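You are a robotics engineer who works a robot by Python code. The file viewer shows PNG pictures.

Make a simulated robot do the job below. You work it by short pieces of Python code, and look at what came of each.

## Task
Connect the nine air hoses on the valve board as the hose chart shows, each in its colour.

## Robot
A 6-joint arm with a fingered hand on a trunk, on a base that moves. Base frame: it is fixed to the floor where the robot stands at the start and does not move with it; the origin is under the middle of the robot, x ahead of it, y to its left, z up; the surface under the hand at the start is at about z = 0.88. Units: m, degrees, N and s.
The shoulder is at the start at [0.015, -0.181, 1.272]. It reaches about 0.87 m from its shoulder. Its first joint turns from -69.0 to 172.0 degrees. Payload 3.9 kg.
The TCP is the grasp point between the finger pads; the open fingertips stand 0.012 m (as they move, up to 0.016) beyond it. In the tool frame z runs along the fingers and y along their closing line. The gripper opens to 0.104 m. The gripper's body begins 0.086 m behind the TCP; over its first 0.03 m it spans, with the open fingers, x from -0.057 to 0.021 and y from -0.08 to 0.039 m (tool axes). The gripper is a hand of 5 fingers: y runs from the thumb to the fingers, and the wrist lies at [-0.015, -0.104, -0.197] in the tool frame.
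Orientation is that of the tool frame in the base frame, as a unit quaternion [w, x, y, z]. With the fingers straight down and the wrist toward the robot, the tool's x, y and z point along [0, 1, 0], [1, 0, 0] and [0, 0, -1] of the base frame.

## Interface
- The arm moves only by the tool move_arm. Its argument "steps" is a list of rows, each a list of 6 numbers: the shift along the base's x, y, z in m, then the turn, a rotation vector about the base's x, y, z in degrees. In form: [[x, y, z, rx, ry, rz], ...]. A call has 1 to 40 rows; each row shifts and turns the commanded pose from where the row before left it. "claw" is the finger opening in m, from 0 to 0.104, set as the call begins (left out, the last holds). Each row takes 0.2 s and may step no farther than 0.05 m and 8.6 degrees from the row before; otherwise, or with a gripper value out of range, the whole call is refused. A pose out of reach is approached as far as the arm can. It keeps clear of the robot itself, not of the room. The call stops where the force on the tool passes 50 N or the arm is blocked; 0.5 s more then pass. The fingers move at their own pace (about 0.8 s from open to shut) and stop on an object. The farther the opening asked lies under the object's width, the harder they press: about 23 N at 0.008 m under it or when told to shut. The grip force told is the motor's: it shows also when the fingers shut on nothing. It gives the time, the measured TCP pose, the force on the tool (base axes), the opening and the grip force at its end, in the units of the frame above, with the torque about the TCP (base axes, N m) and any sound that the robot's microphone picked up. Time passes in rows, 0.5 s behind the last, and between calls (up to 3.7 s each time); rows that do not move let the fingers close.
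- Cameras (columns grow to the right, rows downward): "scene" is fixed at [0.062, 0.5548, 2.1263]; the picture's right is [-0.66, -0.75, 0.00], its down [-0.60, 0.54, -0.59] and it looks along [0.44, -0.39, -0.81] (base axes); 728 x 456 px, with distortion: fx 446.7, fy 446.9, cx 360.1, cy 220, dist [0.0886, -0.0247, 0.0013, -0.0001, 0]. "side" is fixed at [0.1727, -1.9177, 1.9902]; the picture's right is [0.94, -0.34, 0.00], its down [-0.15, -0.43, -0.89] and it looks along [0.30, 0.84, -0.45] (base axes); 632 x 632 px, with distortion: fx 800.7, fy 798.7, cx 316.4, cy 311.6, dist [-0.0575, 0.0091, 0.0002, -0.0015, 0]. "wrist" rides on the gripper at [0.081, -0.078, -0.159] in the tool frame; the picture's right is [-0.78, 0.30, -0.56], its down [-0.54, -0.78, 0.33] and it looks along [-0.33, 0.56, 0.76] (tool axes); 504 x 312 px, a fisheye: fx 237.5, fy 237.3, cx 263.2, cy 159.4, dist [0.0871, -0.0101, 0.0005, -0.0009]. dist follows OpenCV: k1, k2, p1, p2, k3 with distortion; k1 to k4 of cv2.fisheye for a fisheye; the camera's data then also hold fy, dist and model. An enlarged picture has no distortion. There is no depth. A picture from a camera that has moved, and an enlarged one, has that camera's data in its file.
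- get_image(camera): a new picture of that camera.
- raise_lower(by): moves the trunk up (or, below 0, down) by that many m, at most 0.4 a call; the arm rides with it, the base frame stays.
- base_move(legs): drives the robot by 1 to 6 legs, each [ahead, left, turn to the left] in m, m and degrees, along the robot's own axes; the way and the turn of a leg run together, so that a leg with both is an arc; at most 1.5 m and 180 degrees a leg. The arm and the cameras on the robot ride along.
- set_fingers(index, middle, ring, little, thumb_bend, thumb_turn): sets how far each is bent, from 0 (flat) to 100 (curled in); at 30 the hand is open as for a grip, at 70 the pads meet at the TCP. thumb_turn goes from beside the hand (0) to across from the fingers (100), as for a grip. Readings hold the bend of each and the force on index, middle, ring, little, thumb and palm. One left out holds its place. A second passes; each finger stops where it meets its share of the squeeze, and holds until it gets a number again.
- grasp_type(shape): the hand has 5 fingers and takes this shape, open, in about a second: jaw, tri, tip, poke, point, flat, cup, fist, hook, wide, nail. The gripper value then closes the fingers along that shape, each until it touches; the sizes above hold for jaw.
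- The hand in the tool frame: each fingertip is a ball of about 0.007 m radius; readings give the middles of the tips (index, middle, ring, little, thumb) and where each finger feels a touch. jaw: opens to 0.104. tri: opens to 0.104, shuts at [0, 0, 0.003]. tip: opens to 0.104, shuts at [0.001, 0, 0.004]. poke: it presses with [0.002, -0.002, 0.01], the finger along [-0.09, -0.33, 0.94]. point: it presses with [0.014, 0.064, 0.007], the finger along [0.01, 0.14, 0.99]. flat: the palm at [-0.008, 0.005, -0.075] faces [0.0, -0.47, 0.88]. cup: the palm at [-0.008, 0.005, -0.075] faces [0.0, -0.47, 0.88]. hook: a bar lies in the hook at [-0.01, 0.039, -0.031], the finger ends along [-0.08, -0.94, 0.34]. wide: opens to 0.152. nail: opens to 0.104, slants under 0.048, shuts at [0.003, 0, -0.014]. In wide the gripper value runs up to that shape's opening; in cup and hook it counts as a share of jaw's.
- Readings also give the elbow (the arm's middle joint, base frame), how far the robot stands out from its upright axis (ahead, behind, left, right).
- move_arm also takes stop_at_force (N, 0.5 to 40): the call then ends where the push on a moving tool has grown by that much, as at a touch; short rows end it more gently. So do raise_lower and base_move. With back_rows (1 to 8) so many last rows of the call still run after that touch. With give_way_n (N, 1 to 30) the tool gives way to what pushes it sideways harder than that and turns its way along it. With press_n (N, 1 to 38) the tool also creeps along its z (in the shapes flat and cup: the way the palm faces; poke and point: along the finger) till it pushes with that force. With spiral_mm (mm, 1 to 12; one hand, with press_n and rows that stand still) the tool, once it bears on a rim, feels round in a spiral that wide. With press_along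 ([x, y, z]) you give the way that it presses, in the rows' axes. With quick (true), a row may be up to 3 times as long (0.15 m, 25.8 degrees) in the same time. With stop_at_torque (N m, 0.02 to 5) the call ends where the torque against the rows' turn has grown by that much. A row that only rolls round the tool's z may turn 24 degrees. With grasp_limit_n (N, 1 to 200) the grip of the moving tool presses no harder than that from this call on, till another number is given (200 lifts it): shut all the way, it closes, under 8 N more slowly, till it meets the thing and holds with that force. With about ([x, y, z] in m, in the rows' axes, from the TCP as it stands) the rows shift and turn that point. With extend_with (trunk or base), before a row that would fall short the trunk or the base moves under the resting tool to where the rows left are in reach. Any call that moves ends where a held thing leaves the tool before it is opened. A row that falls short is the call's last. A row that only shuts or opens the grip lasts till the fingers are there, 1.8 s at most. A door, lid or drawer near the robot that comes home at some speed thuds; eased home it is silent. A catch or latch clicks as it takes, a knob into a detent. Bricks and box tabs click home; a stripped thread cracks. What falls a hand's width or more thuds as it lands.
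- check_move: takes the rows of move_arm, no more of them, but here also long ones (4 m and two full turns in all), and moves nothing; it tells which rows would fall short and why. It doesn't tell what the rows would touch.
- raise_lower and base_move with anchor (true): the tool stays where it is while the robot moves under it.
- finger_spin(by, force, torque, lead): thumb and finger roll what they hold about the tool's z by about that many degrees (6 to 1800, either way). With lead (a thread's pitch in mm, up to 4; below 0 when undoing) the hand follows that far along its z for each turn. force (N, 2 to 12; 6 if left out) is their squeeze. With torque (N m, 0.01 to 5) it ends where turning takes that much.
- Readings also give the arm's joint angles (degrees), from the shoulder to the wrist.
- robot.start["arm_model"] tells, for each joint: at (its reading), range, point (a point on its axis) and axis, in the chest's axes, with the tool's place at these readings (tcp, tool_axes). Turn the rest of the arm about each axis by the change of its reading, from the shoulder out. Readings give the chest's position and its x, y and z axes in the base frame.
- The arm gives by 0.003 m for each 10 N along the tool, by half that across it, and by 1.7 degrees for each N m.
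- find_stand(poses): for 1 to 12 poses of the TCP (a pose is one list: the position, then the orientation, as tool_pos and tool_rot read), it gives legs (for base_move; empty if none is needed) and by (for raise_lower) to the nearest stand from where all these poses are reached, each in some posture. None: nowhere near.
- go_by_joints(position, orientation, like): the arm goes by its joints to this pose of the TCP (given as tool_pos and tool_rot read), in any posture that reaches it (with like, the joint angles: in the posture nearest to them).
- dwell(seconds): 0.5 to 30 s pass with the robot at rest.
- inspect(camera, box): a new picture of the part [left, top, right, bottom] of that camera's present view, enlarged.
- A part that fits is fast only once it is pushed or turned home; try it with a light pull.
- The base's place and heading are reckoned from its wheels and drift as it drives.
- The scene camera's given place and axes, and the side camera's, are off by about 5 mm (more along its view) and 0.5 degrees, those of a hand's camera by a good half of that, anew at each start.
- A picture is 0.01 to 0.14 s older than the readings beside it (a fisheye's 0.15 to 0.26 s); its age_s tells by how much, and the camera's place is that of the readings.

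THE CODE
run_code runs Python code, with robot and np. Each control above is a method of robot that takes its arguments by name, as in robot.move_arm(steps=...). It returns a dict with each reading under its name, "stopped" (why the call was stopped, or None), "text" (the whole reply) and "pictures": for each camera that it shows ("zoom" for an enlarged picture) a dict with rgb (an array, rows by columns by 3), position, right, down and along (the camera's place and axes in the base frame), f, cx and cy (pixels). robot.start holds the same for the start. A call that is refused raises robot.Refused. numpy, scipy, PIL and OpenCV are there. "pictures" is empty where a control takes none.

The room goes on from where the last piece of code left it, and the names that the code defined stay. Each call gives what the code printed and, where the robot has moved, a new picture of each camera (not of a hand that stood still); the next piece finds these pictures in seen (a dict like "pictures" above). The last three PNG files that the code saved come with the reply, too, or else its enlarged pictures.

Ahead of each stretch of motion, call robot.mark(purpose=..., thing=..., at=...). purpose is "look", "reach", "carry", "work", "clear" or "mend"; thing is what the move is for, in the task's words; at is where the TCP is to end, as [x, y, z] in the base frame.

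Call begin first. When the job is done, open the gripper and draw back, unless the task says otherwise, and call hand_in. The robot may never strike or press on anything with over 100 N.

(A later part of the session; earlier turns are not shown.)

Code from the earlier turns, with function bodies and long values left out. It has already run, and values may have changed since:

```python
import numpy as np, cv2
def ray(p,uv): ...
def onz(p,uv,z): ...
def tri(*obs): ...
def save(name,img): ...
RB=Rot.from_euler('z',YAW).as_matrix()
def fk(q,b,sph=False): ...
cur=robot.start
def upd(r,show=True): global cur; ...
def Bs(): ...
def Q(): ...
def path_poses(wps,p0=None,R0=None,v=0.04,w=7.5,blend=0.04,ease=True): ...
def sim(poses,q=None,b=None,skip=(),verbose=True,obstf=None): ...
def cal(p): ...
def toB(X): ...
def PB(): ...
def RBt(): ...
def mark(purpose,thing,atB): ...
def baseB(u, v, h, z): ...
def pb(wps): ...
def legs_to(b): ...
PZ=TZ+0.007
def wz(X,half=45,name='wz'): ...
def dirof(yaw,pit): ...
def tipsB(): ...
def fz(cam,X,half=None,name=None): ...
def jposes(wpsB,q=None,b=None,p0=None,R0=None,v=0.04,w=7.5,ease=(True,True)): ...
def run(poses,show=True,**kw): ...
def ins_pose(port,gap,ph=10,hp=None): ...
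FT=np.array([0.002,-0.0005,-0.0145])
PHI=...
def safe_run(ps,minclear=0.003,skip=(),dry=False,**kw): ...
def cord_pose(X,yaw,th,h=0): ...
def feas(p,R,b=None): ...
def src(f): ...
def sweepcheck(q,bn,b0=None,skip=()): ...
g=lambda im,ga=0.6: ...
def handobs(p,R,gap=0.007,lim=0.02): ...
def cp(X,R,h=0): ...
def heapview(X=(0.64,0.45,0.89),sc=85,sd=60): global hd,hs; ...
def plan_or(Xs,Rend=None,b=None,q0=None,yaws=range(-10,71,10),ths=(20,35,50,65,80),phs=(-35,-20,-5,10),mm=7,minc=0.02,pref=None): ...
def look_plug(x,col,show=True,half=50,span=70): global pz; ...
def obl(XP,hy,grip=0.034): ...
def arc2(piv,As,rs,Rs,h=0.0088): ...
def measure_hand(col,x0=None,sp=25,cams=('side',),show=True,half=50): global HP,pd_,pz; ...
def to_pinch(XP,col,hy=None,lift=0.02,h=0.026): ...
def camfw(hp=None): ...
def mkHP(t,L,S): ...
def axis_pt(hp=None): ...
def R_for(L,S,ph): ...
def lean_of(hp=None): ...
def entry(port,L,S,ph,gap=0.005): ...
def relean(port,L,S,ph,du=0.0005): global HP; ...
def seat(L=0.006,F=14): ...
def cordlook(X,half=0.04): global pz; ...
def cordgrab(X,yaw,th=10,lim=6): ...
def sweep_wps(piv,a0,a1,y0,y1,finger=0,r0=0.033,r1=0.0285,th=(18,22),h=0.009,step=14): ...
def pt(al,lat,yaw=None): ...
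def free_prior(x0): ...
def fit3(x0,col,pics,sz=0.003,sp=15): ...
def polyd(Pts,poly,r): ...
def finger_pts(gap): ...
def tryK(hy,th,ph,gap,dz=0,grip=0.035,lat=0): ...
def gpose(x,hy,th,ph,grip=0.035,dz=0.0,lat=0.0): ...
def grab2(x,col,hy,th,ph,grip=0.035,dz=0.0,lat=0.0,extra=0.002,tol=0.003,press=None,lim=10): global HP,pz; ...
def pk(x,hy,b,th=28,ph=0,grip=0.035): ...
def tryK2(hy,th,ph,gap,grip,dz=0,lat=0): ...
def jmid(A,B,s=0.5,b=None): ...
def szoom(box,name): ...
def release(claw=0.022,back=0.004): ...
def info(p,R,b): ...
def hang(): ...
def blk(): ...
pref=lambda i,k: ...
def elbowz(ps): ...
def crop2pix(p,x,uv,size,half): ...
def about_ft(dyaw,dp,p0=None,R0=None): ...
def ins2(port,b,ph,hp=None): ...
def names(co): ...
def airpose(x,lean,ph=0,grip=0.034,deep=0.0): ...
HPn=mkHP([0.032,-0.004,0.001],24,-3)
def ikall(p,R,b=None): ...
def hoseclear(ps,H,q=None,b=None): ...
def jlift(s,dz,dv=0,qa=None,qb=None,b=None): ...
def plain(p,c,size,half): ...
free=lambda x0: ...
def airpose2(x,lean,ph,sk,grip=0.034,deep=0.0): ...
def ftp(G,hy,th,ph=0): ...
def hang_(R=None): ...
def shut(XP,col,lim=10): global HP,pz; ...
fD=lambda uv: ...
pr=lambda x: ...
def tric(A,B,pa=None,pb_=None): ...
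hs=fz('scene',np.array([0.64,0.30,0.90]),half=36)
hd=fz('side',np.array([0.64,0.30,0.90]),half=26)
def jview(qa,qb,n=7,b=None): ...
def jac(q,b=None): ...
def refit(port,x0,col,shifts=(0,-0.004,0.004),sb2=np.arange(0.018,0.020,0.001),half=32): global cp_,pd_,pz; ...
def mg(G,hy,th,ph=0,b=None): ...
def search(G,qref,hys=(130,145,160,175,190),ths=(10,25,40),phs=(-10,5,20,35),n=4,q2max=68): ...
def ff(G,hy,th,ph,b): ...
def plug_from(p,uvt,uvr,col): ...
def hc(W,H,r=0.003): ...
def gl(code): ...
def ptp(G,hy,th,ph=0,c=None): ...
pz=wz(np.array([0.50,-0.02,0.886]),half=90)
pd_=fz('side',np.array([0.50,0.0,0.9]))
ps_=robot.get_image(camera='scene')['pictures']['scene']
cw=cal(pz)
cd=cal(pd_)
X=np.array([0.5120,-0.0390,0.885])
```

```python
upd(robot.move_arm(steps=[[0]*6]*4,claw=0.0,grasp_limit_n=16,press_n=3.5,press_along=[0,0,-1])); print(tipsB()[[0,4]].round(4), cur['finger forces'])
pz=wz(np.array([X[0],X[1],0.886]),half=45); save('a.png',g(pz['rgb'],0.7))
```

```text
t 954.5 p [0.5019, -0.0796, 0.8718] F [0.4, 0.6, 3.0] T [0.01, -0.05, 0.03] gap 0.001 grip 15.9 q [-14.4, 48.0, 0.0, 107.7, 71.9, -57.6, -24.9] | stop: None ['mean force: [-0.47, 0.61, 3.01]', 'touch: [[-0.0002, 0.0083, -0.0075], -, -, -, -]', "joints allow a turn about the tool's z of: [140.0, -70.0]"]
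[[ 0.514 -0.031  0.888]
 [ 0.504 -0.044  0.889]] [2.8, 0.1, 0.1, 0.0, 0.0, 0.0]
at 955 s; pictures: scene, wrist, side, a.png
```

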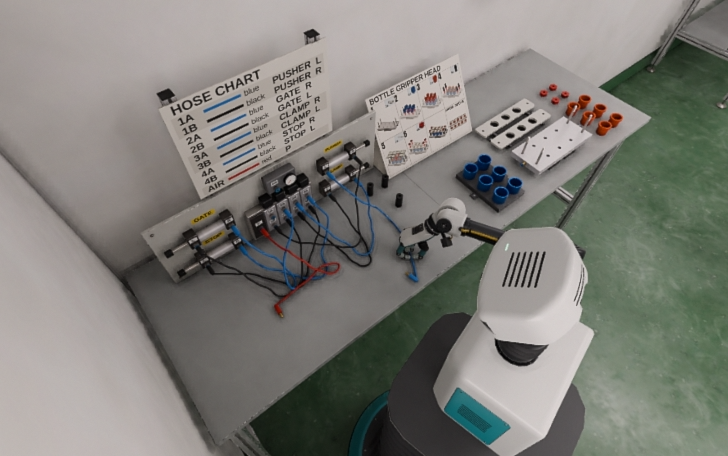

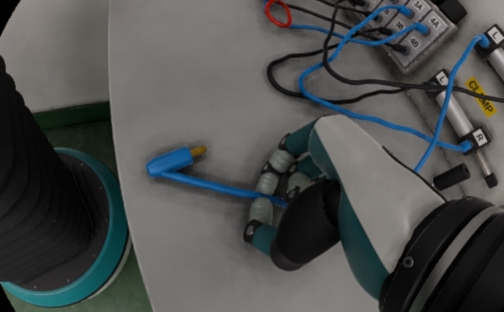

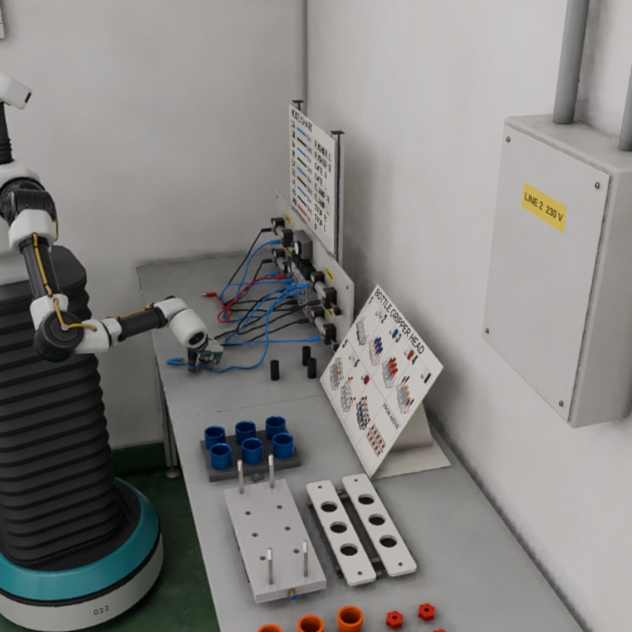

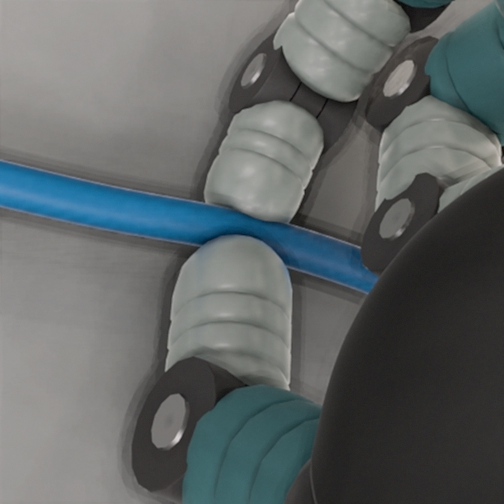

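```python
mark('carry','blue hose of PUSHER L (to unfold its free plug)',np.array([0.51,-0.02,1.0]))
ps=path_poses(pb([(PB()+[0,0,0.02],RBt())]),v=0.007,ease=False); run(ps)
pz=wz(PB()+RBt()@FT,half=60); save('a.png',g(pz['rgb'],0.7))
pd_=fz('side',np.array([0.50,0.0,0.9])); save('b.png',g(pd_['rgb'],0.7))
```

```text
t 955.5 p [0.4999, -0.0812, 0.893] F [-0.5, 0.0, 0.0] T [0.0, 0.02, 0.01] gap 0.0001 grip 6.9 q [-15.8, 52.1, 0.0, 110.9, 73.5, -56.1, -21.4] | stop: None ["joints allow a turn about the tool's z of: [130.0, -70.0]"]
at 956 s; pictures: scene, wrist, side, a.png, b.png
```

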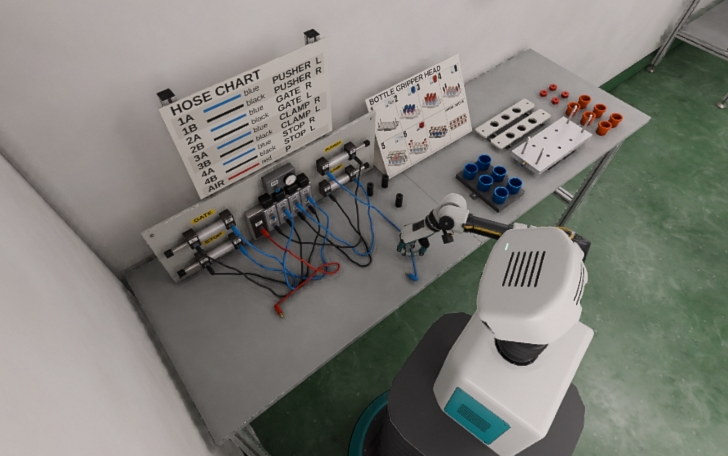

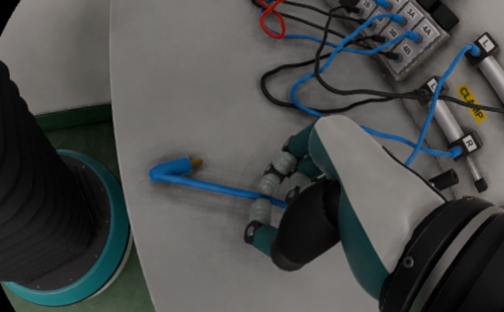

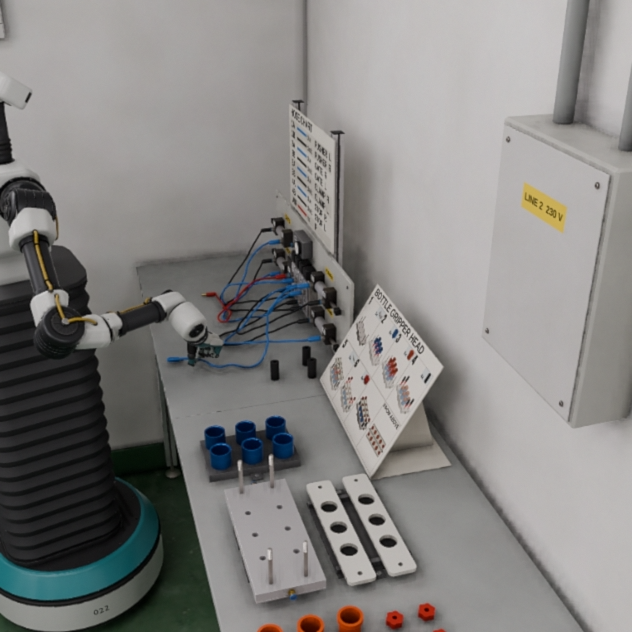

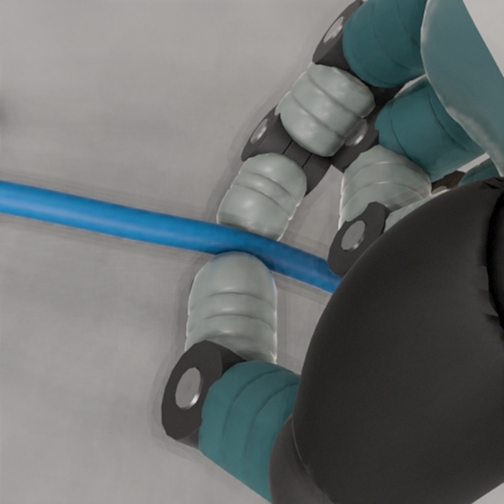

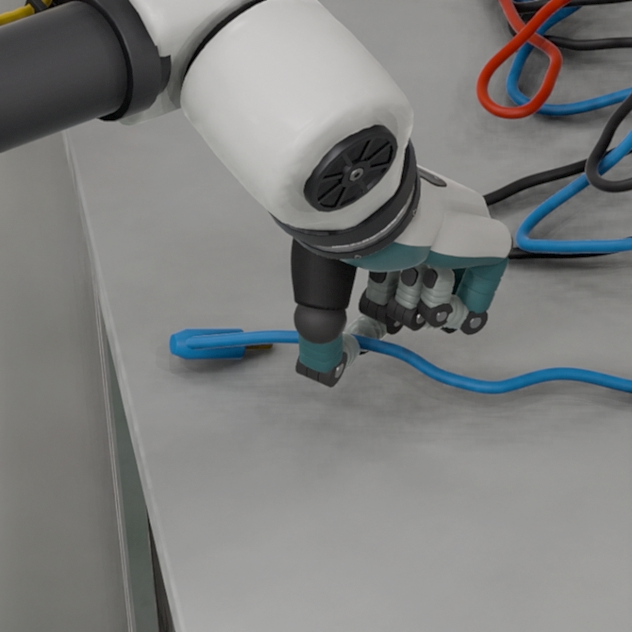

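```python
w=[ftp((0.512,-0.03,0.96),137,16,3), ftp((0.51,0.0,1.015),135,26,10)]
ps=jposes(w,v=0.025); 
ok=safe_run(ps+ps[-1:]*2,skip=('table',)); print(ok)
heapview((0.54,0.02,0.94),sc=75,sd=70)
```

```text
sim 8 rows ok True margin 26 maxstep 7 q [ -5.  62.   0. 118.  87. -71.   2.] {}
    (0.51,-0.04,0.93) (0.51,-0.00,0.99) (0.51,0.00,1.00)
t 957.5 p [0.5003, -0.0396, 0.9974] F [-0.2, 0.0, -0.3] T [0.0, 0.03, 0.0] gap 0.0001 grip 6.9 q [-2.5, 56.7, 0.0, 117.3, 83.6, -76.8, 2.8] | stop: None ['mean force: [-0.41, -0.09, 0.04]', "joints allow a turn about the tool's z of: [50.0, -60.0]"]
True
at 958 s; pictures: scene, wrist, side, a.png, b.png
```

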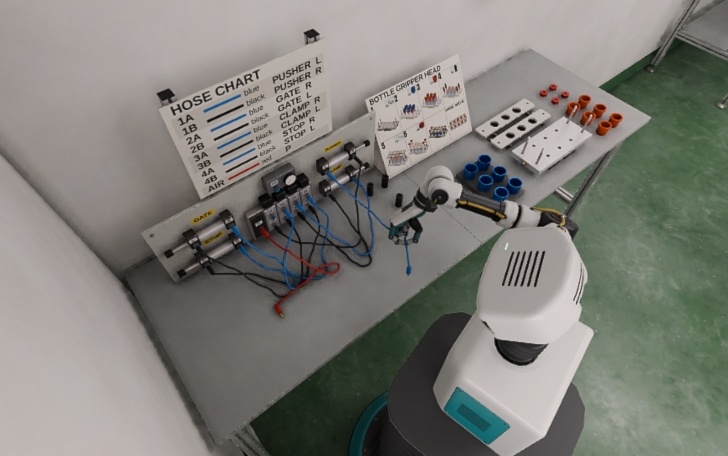

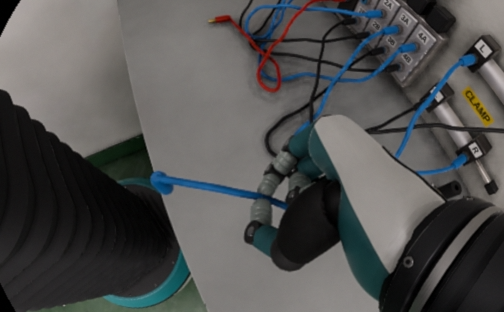

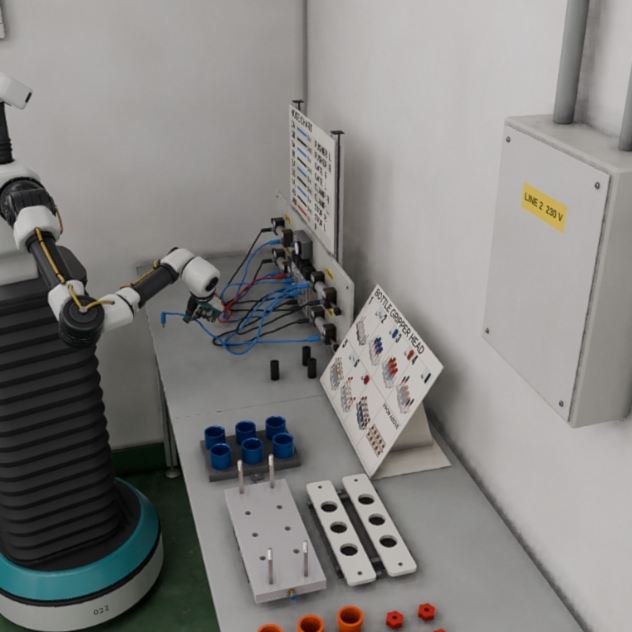

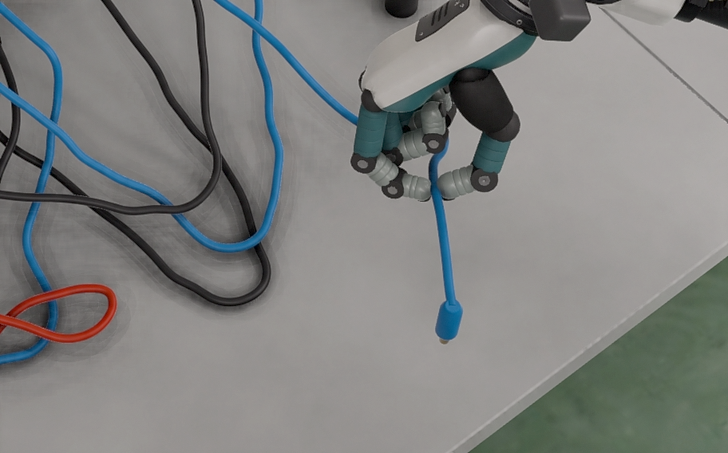

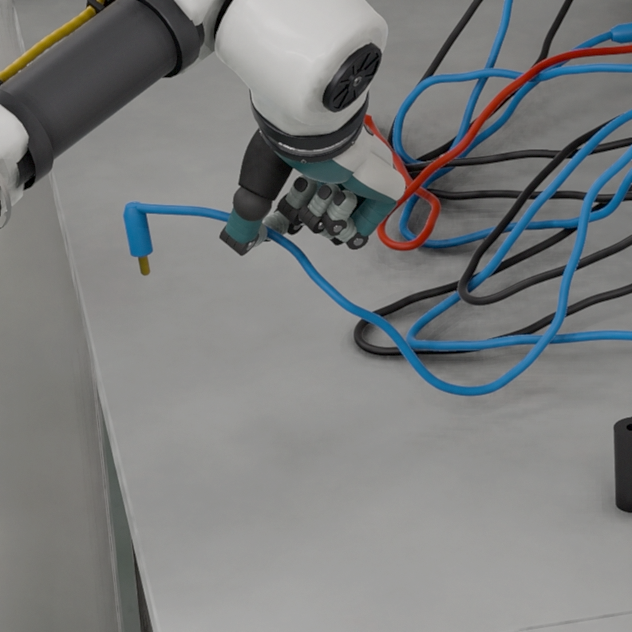

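```python
cs,cd=cal(hs),cal(hd)
print('tip',tri((cs,(444,343)),(cd,(146,273))))
print('joint',tri((cs,(451,303)),(cd,(133,209))))
G=PB()+RBt()@FT; print(G,hang_())
A=[(451,303),(445,260),(440,215),(435,180),(358,120),(320,90),(280,50),(250,22),(218,2)]
B=[(133,209),(180,210),(225,217),(280,238),(310,270),(350,306),(390,330),(420,370),(465,390),(510,378),(550,335),(570,270),(590,200),(625,160)]
print(tric(A,B).round(3))
for tip,yaw in [((0.47,0.12),115),((0.485,0.14),100),((0.47,0.10),120),((0.46,0.08),130)]:
    x=np.array([tip[0],tip[1],PZ,yaw,0.]); print(tip,yaw,[pk(x,yaw+d,Bs(),th=26) for d in (-10,0,10)])
for G_,hy in [((0.52,0.05,0.95),120),((0.525,0.0,0.895),115),((0.525,0.0,0.895),125),((0.51,0.06,0.95),110),((0.515,0.01,0.895),110)]:
    print(G_,hy,[mg(G_,hy,th,ph) for th,ph in ((12,0),(20,0),(26,0),(26,10))])
```

```text
tip (array([0.44 , 0.049, 0.97 ]), np.float64(0.0017900674322633232))
joint (array([0.439, 0.048, 1.016]), np.float64(0.0009203611109315716))
[0.512 0.002 1.013] [135.5  26.1  10.1]
[[ 0.44   0.048  1.015  0.   ]
 [ 0.463  0.033  1.019  0.   ]
 [ 0.487  0.015  1.02   0.   ]
 [ 0.51  -0.002  1.015  0.   ]
 [ 0.622 -0.044  0.912  0.   ]
 [ 0.655 -0.037  0.918  0.   ]
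 [ 0.681 -0.022  0.948  0.   ]
 [ 0.695 -0.007  0.977  0.   ]
 [ 0.708  0.01   1.     0.   ]]
(0.47, 0.12) 115 [(23, 55, 121), (25, 74, 119), (28, 85, 116)]
(0.485, 0.14) 100 [(23, -13, 121), (24, 22, 120), (25, 44, 119)]
(0.47, 0.1) 120 [(25, 88, 119), (28, 101, 116), (31, 106, 113)]
(0.46, 0.08) 130 [(28, 121, 116), (31, 125, 113), (35, 121, 109)]
(0.52, 0.05, 0.95) 120 [' 19/ 108', ' 21/ 135', ' 24/ 150', ' 26/ 128']
(0.525, 0.0, 0.895) 115 [' 28/ 129', ' 31/ 149', ' 34/ 159', ' 36/ 143']
(0.525, 0.0, 0.895) 125 [' 30/ 140', ' 35/ 153', ' 39/ 158', ' 40/ 140']
(0.51, 0.06, 0.95) 110 [' 15/  73', ' 17/ 109', ' 19/ 129', ' 21/ 117']
(0.515, 0.01, 0.895) 110 [' 25/ 113', ' 28/ 137', ' 30/ 151', ' 32/ 139']
at 958 s; pictures: none, as the robot has not moved
```

```python
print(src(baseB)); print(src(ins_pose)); print(PHI['1A'],PHI['AIR'],HPn)
for bb in [(0.085,0.31,33),(0.095,0.30,38),(0.10,0.28,42),(0.12,0.34,30),(0.09,0.26,45),(0.08,0.24,50)]:
    b=baseB(*bb,1.346)
    print(bb,'1A',[ins2('1A',b,ph) for ph in (-10,0,10)],'AIR',[ins2('AIR',b,ph) for ph in (-10,0,10)])
    for tip in [(0.47,0.12),(0.47,0.18),(0.48,0.24)]:
        print('    ',tip,[(yaw,pk(np.array([tip[0],tip[1],PZ,yaw,0.]),yaw,b,th=26)) for yaw in (110,125,140,155)])
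```

```text
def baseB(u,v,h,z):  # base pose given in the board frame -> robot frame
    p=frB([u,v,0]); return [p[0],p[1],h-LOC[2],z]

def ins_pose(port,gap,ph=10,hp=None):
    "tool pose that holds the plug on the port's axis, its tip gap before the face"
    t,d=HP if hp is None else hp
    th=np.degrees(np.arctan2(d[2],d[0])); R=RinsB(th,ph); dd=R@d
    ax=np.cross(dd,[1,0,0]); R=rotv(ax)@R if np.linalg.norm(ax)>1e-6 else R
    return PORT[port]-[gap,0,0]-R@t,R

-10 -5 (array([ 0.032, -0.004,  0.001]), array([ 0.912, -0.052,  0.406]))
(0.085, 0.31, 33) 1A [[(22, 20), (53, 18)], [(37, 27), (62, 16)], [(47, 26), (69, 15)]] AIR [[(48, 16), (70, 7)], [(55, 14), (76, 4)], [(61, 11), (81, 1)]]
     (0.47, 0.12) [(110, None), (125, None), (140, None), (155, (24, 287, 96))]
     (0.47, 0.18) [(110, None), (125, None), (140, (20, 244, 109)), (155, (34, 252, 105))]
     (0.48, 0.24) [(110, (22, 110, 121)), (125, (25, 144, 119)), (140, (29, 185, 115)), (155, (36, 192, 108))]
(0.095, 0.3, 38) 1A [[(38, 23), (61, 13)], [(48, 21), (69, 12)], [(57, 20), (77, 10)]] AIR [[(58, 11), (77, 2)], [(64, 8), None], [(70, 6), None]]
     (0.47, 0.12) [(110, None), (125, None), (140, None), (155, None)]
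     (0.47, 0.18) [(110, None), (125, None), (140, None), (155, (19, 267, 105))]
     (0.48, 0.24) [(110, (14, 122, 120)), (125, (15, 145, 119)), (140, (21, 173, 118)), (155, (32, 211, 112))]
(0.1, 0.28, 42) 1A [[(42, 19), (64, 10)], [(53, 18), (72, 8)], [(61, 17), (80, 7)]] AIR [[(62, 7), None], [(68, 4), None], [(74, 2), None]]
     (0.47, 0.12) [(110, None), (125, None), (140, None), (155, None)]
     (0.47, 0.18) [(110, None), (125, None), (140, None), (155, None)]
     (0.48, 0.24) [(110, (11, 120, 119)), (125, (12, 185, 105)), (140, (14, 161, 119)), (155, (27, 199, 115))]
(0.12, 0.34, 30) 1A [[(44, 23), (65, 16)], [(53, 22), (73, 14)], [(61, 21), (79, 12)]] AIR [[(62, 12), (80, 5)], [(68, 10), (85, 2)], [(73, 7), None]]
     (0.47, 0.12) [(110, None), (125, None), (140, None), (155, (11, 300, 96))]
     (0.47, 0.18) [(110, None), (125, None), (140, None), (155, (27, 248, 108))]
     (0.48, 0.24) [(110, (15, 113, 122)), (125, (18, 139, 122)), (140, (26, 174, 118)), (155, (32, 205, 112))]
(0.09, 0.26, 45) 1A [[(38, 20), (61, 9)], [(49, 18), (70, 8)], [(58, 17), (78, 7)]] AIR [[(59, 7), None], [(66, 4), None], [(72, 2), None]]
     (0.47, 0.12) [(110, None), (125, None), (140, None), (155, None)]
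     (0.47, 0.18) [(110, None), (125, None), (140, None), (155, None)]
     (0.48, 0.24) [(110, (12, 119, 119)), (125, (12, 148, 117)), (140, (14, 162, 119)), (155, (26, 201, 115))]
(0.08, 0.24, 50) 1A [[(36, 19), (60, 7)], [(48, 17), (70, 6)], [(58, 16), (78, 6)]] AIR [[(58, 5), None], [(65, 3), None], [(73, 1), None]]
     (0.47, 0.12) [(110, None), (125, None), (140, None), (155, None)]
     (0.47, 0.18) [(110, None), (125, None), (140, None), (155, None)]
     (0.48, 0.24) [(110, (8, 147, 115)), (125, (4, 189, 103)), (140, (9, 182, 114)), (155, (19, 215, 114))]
at 958 s; pictures: none, as the robot has not moved
```

```python
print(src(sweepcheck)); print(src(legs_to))
b1=baseB(0.085,0.31,33,1.346)
for G_,hy in [((0.515,0.185,0.95),115),((0.535,0.138,0.895),115),((0.52,0.19,0.95),125),((0.545,0.15,0.895),125),((0.53,0.20,0.95),135),((0.555,0.16,0.895),135),((0.53,0.22,1.04),140)]:
    print(G_,hy,[mg(G_,hy,th,ph,b1) for th,ph in ((12,0),(20,0),(26,0),(26,10))])
q=Q(); R_,p_=fk(q,b1); Rb=RB.T@R_; print((toB(p_)+Rb@FT).round(3),hang_(Rb))
print(sweepcheck(q,b1), legs_to(b1))
heapview((0.62,0.2,0.92),sc=75,sd=60)
```

```text
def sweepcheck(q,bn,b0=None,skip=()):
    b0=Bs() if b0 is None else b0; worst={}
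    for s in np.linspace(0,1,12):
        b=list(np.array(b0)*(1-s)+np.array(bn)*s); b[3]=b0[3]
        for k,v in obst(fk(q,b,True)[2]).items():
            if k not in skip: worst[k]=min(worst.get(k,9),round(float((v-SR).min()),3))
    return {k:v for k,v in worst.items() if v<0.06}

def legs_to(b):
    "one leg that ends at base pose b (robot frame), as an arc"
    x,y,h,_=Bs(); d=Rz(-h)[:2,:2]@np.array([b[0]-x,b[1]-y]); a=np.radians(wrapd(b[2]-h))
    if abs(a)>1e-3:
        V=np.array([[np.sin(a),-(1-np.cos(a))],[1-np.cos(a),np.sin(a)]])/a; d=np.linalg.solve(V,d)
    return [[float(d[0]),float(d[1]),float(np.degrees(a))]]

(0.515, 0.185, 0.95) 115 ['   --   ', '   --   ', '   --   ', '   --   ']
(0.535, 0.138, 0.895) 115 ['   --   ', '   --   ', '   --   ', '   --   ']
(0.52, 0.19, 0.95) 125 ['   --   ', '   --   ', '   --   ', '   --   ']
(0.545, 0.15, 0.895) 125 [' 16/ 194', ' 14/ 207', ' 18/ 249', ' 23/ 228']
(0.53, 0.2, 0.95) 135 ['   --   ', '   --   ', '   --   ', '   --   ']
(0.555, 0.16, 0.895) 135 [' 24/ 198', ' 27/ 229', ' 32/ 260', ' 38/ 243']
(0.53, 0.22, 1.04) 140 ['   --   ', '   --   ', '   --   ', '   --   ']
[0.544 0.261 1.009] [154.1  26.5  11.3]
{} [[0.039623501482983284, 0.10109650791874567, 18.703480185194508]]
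at 959 s; pictures: a.png, b.png
```

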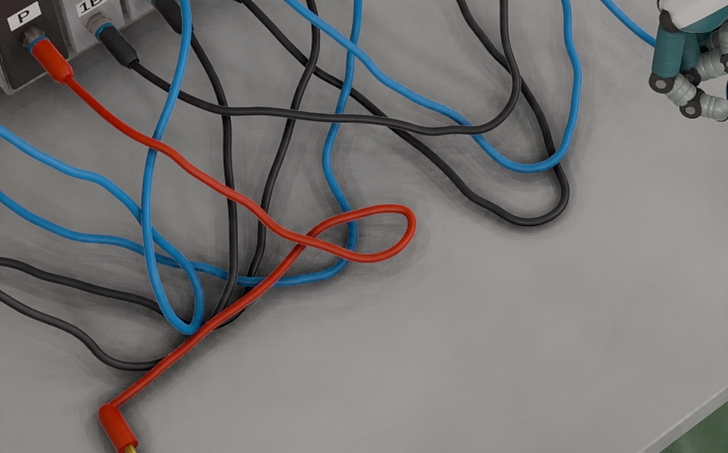

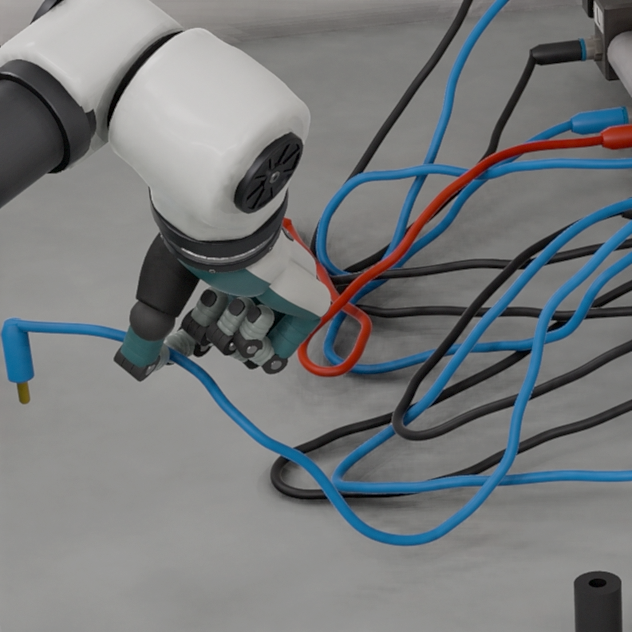

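```python
cs,cd=cal(hs),cal(hd)
A=[(72,82),(120,125),(170,155),(230,195),(270,225),(320,245),(370,257),(412,225),(385,208),(340,217),(300,248),(260,288),(210,325),(160,365),(112,403)]
B=[(605,138),(540,145),(480,168),(430,212),(390,260),(340,300),(305,350),(325,371),(358,350),(366,325),(340,305),(320,270),(300,240),(287,222)]
print(tric(A,B).round(3))
for z in (0.96,0.90):
  for hy in (125,140,155):
    print(z,hy)
    for v in (0.28,0.24,0.20,0.16): print('   v',v,[mg((u,v,z),hy,22,8,b1) for u in (0.50,0.53,0.56)])
```

```text
[[0.803 0.298 0.966 0.   ]
 [0.755 0.292 0.967 0.   ]
 [0.721 0.277 0.96  0.   ]
 [0.686 0.259 0.939 0.   ]
 [0.661 0.247 0.923 0.   ]
 [0.633 0.228 0.914 0.   ]
 [0.612 0.205 0.904 0.   ]
 [0.614 0.17  0.904 0.   ]
 [0.634 0.177 0.907 0.   ]
 [0.646 0.204 0.907 0.   ]
 [0.651 0.233 0.892 0.   ]
 [0.64  0.271 0.897 0.   ]
 [0.628 0.315 0.917 0.   ]
 [0.628 0.353 0.909 0.   ]
 [0.632 0.387 0.894 0.   ]]
0.96 125
   v 0.28 [' 11/ 115', ' 16/ 142', ' 22/ 154']
   v 0.24 ['   --   ', ' 16/ 157', ' 21/ 184']
   v 0.2 ['   --   ', '   --   ', '   --   ']
   v 0.16 ['   --   ', '   --   ', '   --   ']
0.96 140
   v 0.28 [' 15/ 147', ' 20/ 166', ' 26/ 158']
   v 0.24 [' 15/ 161', ' 20/ 189', ' 26/ 215']
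   v 0.2 ['   --   ', '   --   ', ' 27/ 236']
   v 0.16 ['   --   ', '   --   ', '   --   ']
0.96 155
   v 0.28 [' 20/ 165', ' 26/ 157', ' 32/ 148']
   v 0.24 [' 20/ 192', ' 25/ 213', ' 32/ 194']
   v 0.2 ['   --   ', ' 27/ 239', ' 33/ 242']
   v 0.16 ['   --   ', '   --   ', '   --   ']
0.9 125
   v 0.28 [' 20/ 104', ' 25/ 113', ' 30/ 114']
   v 0.24 [' 20/ 123', ' 25/ 151', ' 30/ 160']
   v 0.2 [' 21/ 147', ' 25/ 170', ' 30/ 197']
   v 0.16 ['   --   ', ' 12/ 202', ' 28/ 219']
0.9 140
   v 0.28 [' 24/ 122', ' 29/ 123', ' 35/ 121']
   v 0.24 [' 24/ 154', ' 29/ 170', ' 34/ 162']
   v 0.2 [' 24/ 174', ' 29/ 202', ' 35/ 204']
   v 0.16 ['   --   ', ' 27/ 226', ' 37/ 245']
0.9 155
   v 0.28 [' 28/ 121', ' 34/ 120', ' 35/ 117']
   v 0.24 [' 28/ 169', ' 34/ 161', ' 40/ 152']
   v 0.2 [' 29/ 202', ' 35/ 202', ' 41/ 187']
   v 0.16 [' 30/ 227', ' 37/ 243', ' 43/ 220']
at 959 s; pictures: none, as the robot has not moved
```

```python
w=[ftp((0.505,0.0,1.06),132,26,10)]
ps=jposes(w,v=0.025); ok,mj,wo,qe,dm=sim(ps,skip=('table',))
R_,p_=fk(qe,b1); Rb=RB.T@R_; print((toB(p_)+Rb@FT).round(3),hang_(Rb), sweepcheck(qe,b1))
w2=[ftp((0.522,0.262,0.96),142,24,8),ftp((0.527,0.243,0.925),138,23,6),ftp((0.548,0.19,0.897),135,20,3)]
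ps2=jposes(w2,q=qe,b=b1,p0=p_,R0=R_,v=0.025)
print([ (toB(p)+RB.T@R@FT).round(3).tolist() for p,R in ps2])
print([ikall(*w_,b1) for w_ in w2])
```

```text
sim 7 rows ok True margin 24 maxstep 10 q [-29. 115.   0. 120. 136. -25. -16.] {}
[0.544 0.252 1.061] [150.7  26.   10. ] {}
[[0.546, 0.252, 1.05], [0.547, 0.254, 1.027], [0.544, 0.259, 1.004], [0.536, 0.263, 0.983], [0.524, 0.262, 0.963], [0.518, 0.255, 0.942], [0.526, 0.243, 0.925], [0.542, 0.227, 0.929], [0.549, 0.207, 0.932], [0.552, 0.191, 0.931], [0.552, 0.18, 0.925], [0.55, 0.178, 0.915], [0.549, 0.184, 0.903], [0.548, 0.19, 0.897]]
[[([-18, 56, 0, 123, 69, -59, 13], 21, 184)], [([-23, 55, 0, 120, 66, -51, 11], 24, 177)], [([-31, 63, 0, 113, 71, -34, 5], 31, 203)]]
at 959 s; pictures: none, as the robot has not moved
```

```python
for G_ in [(0.512,0.0,1.013),(0.512,0.0,1.035),(0.512,0.02,1.04),(0.512,0.04,1.05),(0.53,0.02,1.05),(0.50,0.04,1.04)]:
    print(G_,[ikall(*ftp(G_,hy,26,10)) for hy in (135,)])
q=Q(); R_,p_=fk(q,b1)
w2=[ftp((0.525,0.262,0.96),142,24,8),ftp((0.530,0.243,0.925),138,23,6),ftp((0.55,0.19,0.897),135,20,3)]
ps2=jposes(w2,q=q,b=b1,p0=p_,R0=R_,v=0.025)
print([ (toB(p)+RB.T@R@FT).round(3).tolist() for p,R in ps2])
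print([ikall(*w_,b1) for w_ in w2])
```

```text
(0.512, 0.0, 1.013) [[([-4, 61, 0, 117, 87, -72, 2], 27, 220)]]
(0.512, 0.0, 1.035) [[([-4, 66, 0, 119, 91, -70, 4], 25, 239)]]
(0.512, 0.02, 1.04) [[([-1, 60, 0, 121, 86, -75, 7], 23, 217)]]
(0.512, 0.04, 1.05) [[([3, 55, 0, 123, 82, -81, 10], 21, 197)]]
(0.53, 0.02, 1.05) [[([5, 56, 0, 118, 84, -82, 6], 26, 202)]]
(0.5, 0.04, 1.04) [[([-1, 57, 0, 125, 82, -77, 10], 19, 205)]]
[[0.54, 0.263, 0.999], [0.531, 0.264, 0.978], [0.525, 0.261, 0.956], [0.528, 0.25, 0.936], [0.531, 0.237, 0.918], [0.536, 0.219, 0.905], [0.545, 0.2, 0.898], [0.55, 0.19, 0.897]]
[[([-17, 56, 0, 123, 69, -59, 12], 21, 187)], [([-22, 55, 0, 119, 66, -51, 10], 25, 180)], [([-30, 63, 0, 113, 72, -35, 5], 31, 205)]]
at 959 s; pictures: none, as the robot has not moved
```

```python
w=[ftp((0.508,0.03,1.05),135,26,10)]
ps=jposes(w,v=0.025); ok,mj,wo,qe,dm=sim(ps,skip=('table',))
R_,p_=fk(qe,b1); Rb=RB.T@R_; Gend=toB(p_)+Rb@FT; print(Gend.round(3),hang_(Rb), sweepcheck(qe,b1))
w2=[ftp((0.525,0.262,0.96),142,24,8),ftp((0.530,0.243,0.925),138,23,6),ftp((0.55,0.19,0.897),135,20,3)]
ps2=jposes(w2,q=qe,b=b1,p0=p_,R0=R_,v=0.025)
print([ (toB(p)+RB.T@R@FT).round(3).tolist() for p,R in ps2])
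if ok and qe[1]<70:
    mark('carry','blue hose of PUSHER L (to lay its free plug out straight)',toB(p_))
    if safe_run(ps,skip=('table',)):
        upd(robot.base_move(legs=legs_to(b1)))
        print(PB()+RBt()@FT,hang_())
        heapview((0.56,0.22,0.96),sc=85,sd=70)
```

```text
sim 3 rows ok True margin 21 maxstep 4 q [ -0.  60.   0. 123.  85. -76.  10.] {}
[0.537 0.281 1.051] [153.7  26.   10. ] {}
[[0.536, 0.279, 1.04], [0.535, 0.275, 1.019], [0.532, 0.27, 0.997], [0.529, 0.265, 0.975], [0.525, 0.26, 0.954], [0.529, 0.249, 0.935], [0.531, 0.236, 0.917], [0.536, 0.219, 0.905], [0.545, 0.2, 0.898], [0.55, 0.19, 0.897]]
  sim 3 rows ok True margin 21 maxstep 4 q [ -0.  60.   0. 123.  85. -76.  10.] {}
    (0.50,0.03,1.04)
t 959.8 p [0.4985, -0.0111, 1.0357] F [0.4, 0.1, 0.1] T [-0.03, 0.01, -0.02] gap 0.0001 grip 7.6 q [1.8, 54.9, 0.0, 122.9, 82.1, -81.4, 10.8] | stop: None ["joints allow a turn about the tool's z of: [40.0, -60.0]"]
t 962.0 p [0.5496, 0.2311, 1.0346] F [-0.2, 0.2, -0.5] T [-0.02, 0.03, 0.02] gap 0.0001 grip 6.6 q [1.2, 55.4, 0.0, 123.2, 82.0, -80.4, 11.0] | stop: None []
[0.539 0.277 1.05 ] [152.9  26.    9.8]
at 962 s; pictures: scene, wrist, side, a.png, b.png
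```

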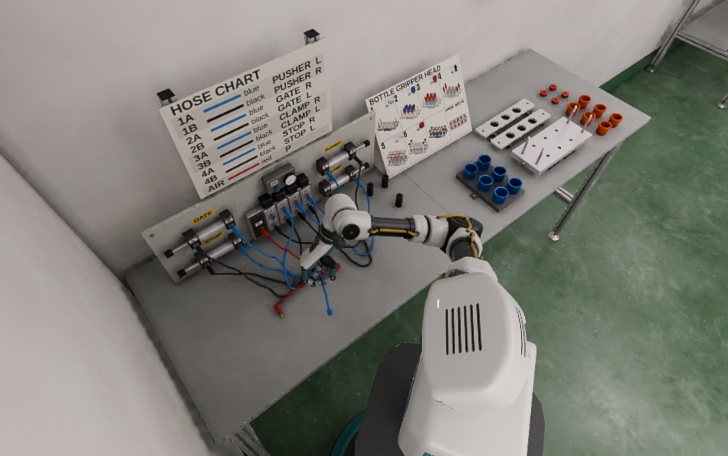

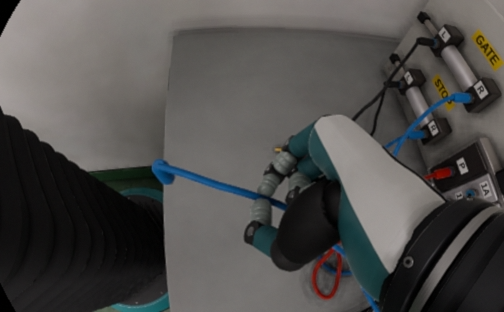

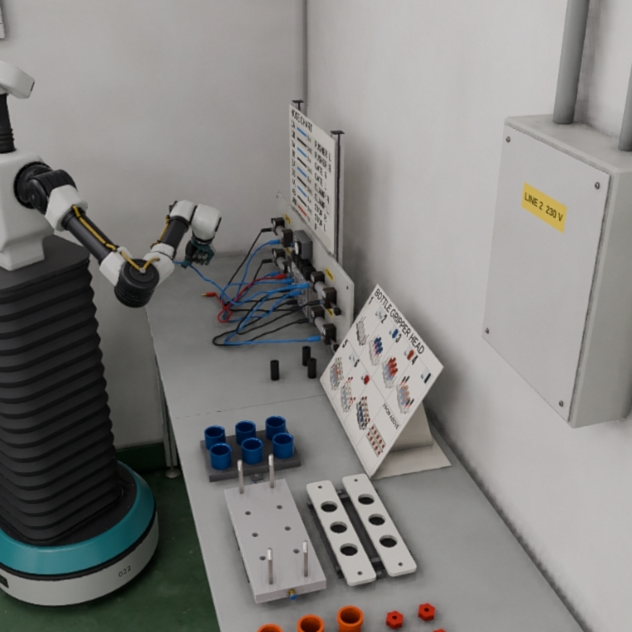

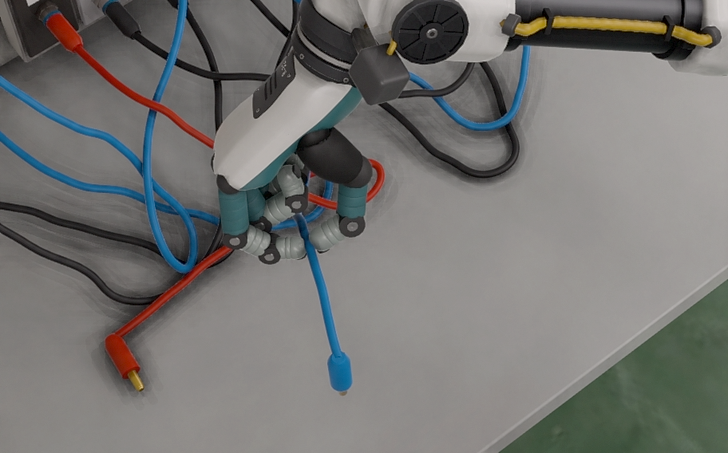

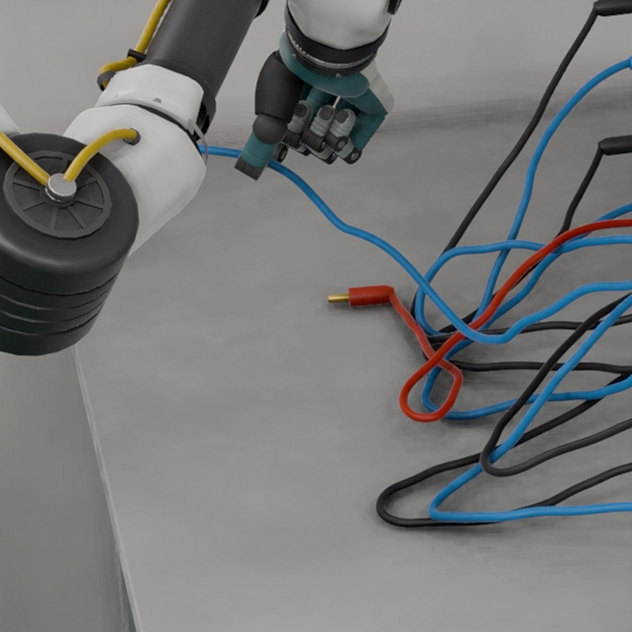

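```python
b1=Bs()
w=[ftp((0.527,0.268,0.95),143,24,8)]
ps=jposes(w,v=0.025)
print(safe_run(ps+ps[-1:],skip=('table',)))
heapview((0.54,0.24,0.92),sc=70,sd=55)
pz=wz(PB()+RBt()@FT+0.06*dirof(143,0)-[0,0,0.02],half=80); save('c.png',g(pz['rgb'],0.7))
```

```text
sim 7 rows ok True margin 21 maxstep 4 q [-13.  49.   0. 121.  67. -66.   9.] {}
    (0.53,0.28,1.03) (0.53,0.27,0.97) (0.52,0.27,0.94)
t 965.9 p [0.5375, 0.2263, 0.9342] F [0.8, -0.6, -0.3] T [0.01, -0.01, -0.03] gap 0.0002 grip 7.0 q [-11.7, 45.0, 0.0, 120.4, 64.3, -69.4, 9.0] | stop: None ["joints allow a turn about the tool's z of: [70.0, -80.0]"]
True
at 967 s; pictures: scene, wrist, side, a.png, b.png, c.png
```

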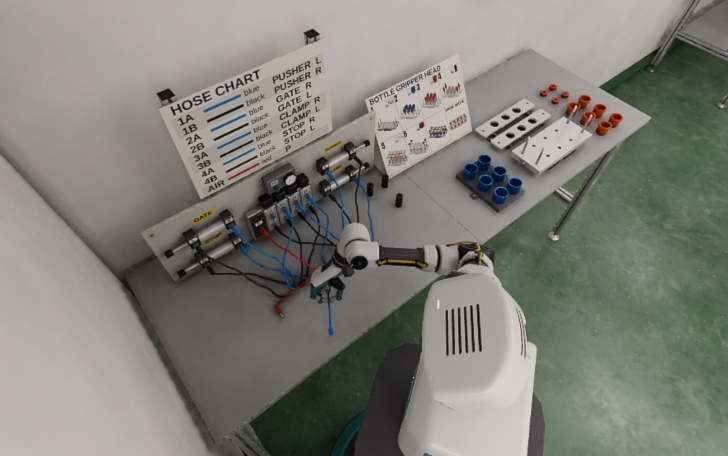

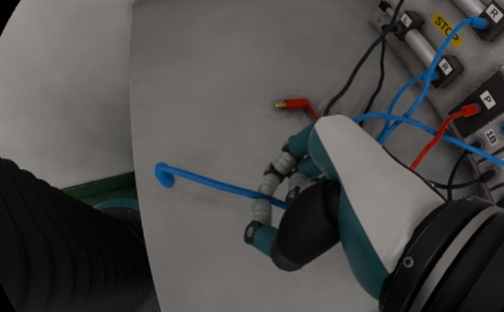

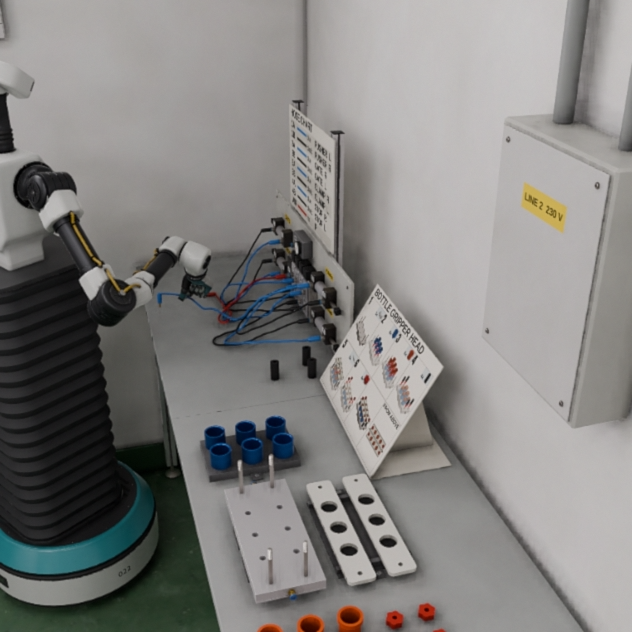

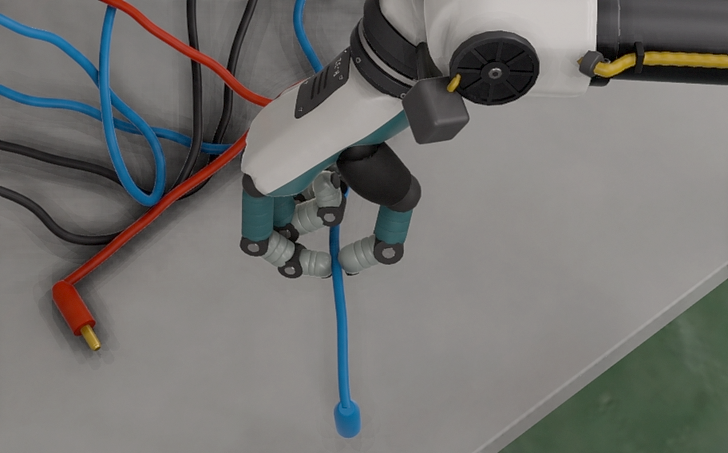

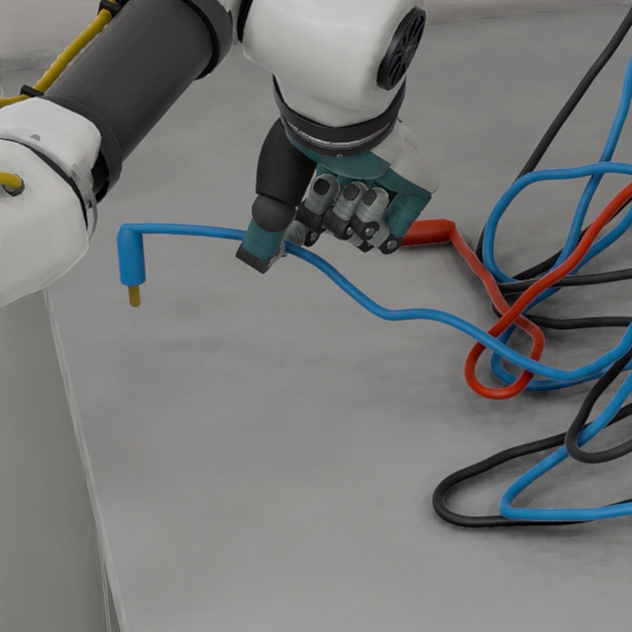

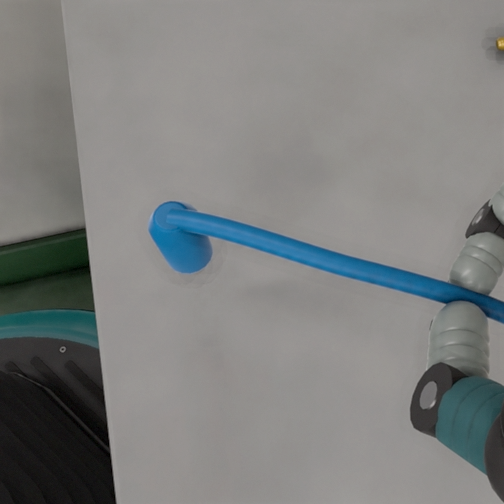

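```python
cs,cd=cal(hs),cal(hd)
J,e=tri((cs,(346,405)),(cd,(128,230))); print(J.round(4),e)
o,d=ray(cd,(135,305)); t=((J-o)[:2]@d[:2])/(d[:2]@d[:2]); print('tip',(o+d*t).round(4))
G=PB()+RBt()@FT; print(G.round(4),hang_())
print('wrist joint', onz(cal(pz),(172,216),J[2]).round(4))
```

```text
[0.452 0.317 0.948] 0.0007186160204096301
tip [0.451 0.317 0.903]
[0.526 0.27  0.95 ] [143.1  24.    7.9]
wrist joint [0.453 0.313 0.948]
at 967 s; pictures: none, as the robot has not moved
```

```python
w=[ftp((0.526,0.267,0.930),143,24,7),ftp((0.531,0.256,0.923),142,23,6),ftp((0.539,0.238,0.912),140,22,5),ftp((0.547,0.218,0.901),138,21,3),ftp((0.552,0.200,0.897),136,20,2)]
ps=path_poses(pb(w),v=0.012,w=4,blend=0.005)
print(safe_run(ps+ps[-1:],skip=('table',)))
heapview((0.54,0.24,0.92),sc=70,sd=55)
pz=wz(PB()+RBt()@FT+0.08*dirof(136,0),half=80); save('c.png',g(pz['rgb'],0.7))
```

```text
sim 11 rows ok True margin 24 maxstep 4 q [-26.  58.   0. 113.  70. -39.   3.] {}
    (0.52,0.27,0.92) (0.53,0.25,0.90) (0.55,0.22,0.89) (0.55,0.20,0.88)
t 970.2 p [0.5613, 0.1538, 0.881] F [-0.7, 0.4, 0.4] T [0.01, -0.04, -0.01] gap 0.0002 grip 7.3 q [-25.9, 56.2, 0.0, 113.2, 67.6, -41.6, 4.0] | stop: None ["joints allow a turn about the tool's z of: [100.0, -90.0]"]
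True
at 970 s; pictures: scene, wrist, side, a.png, b.png, c.png
```

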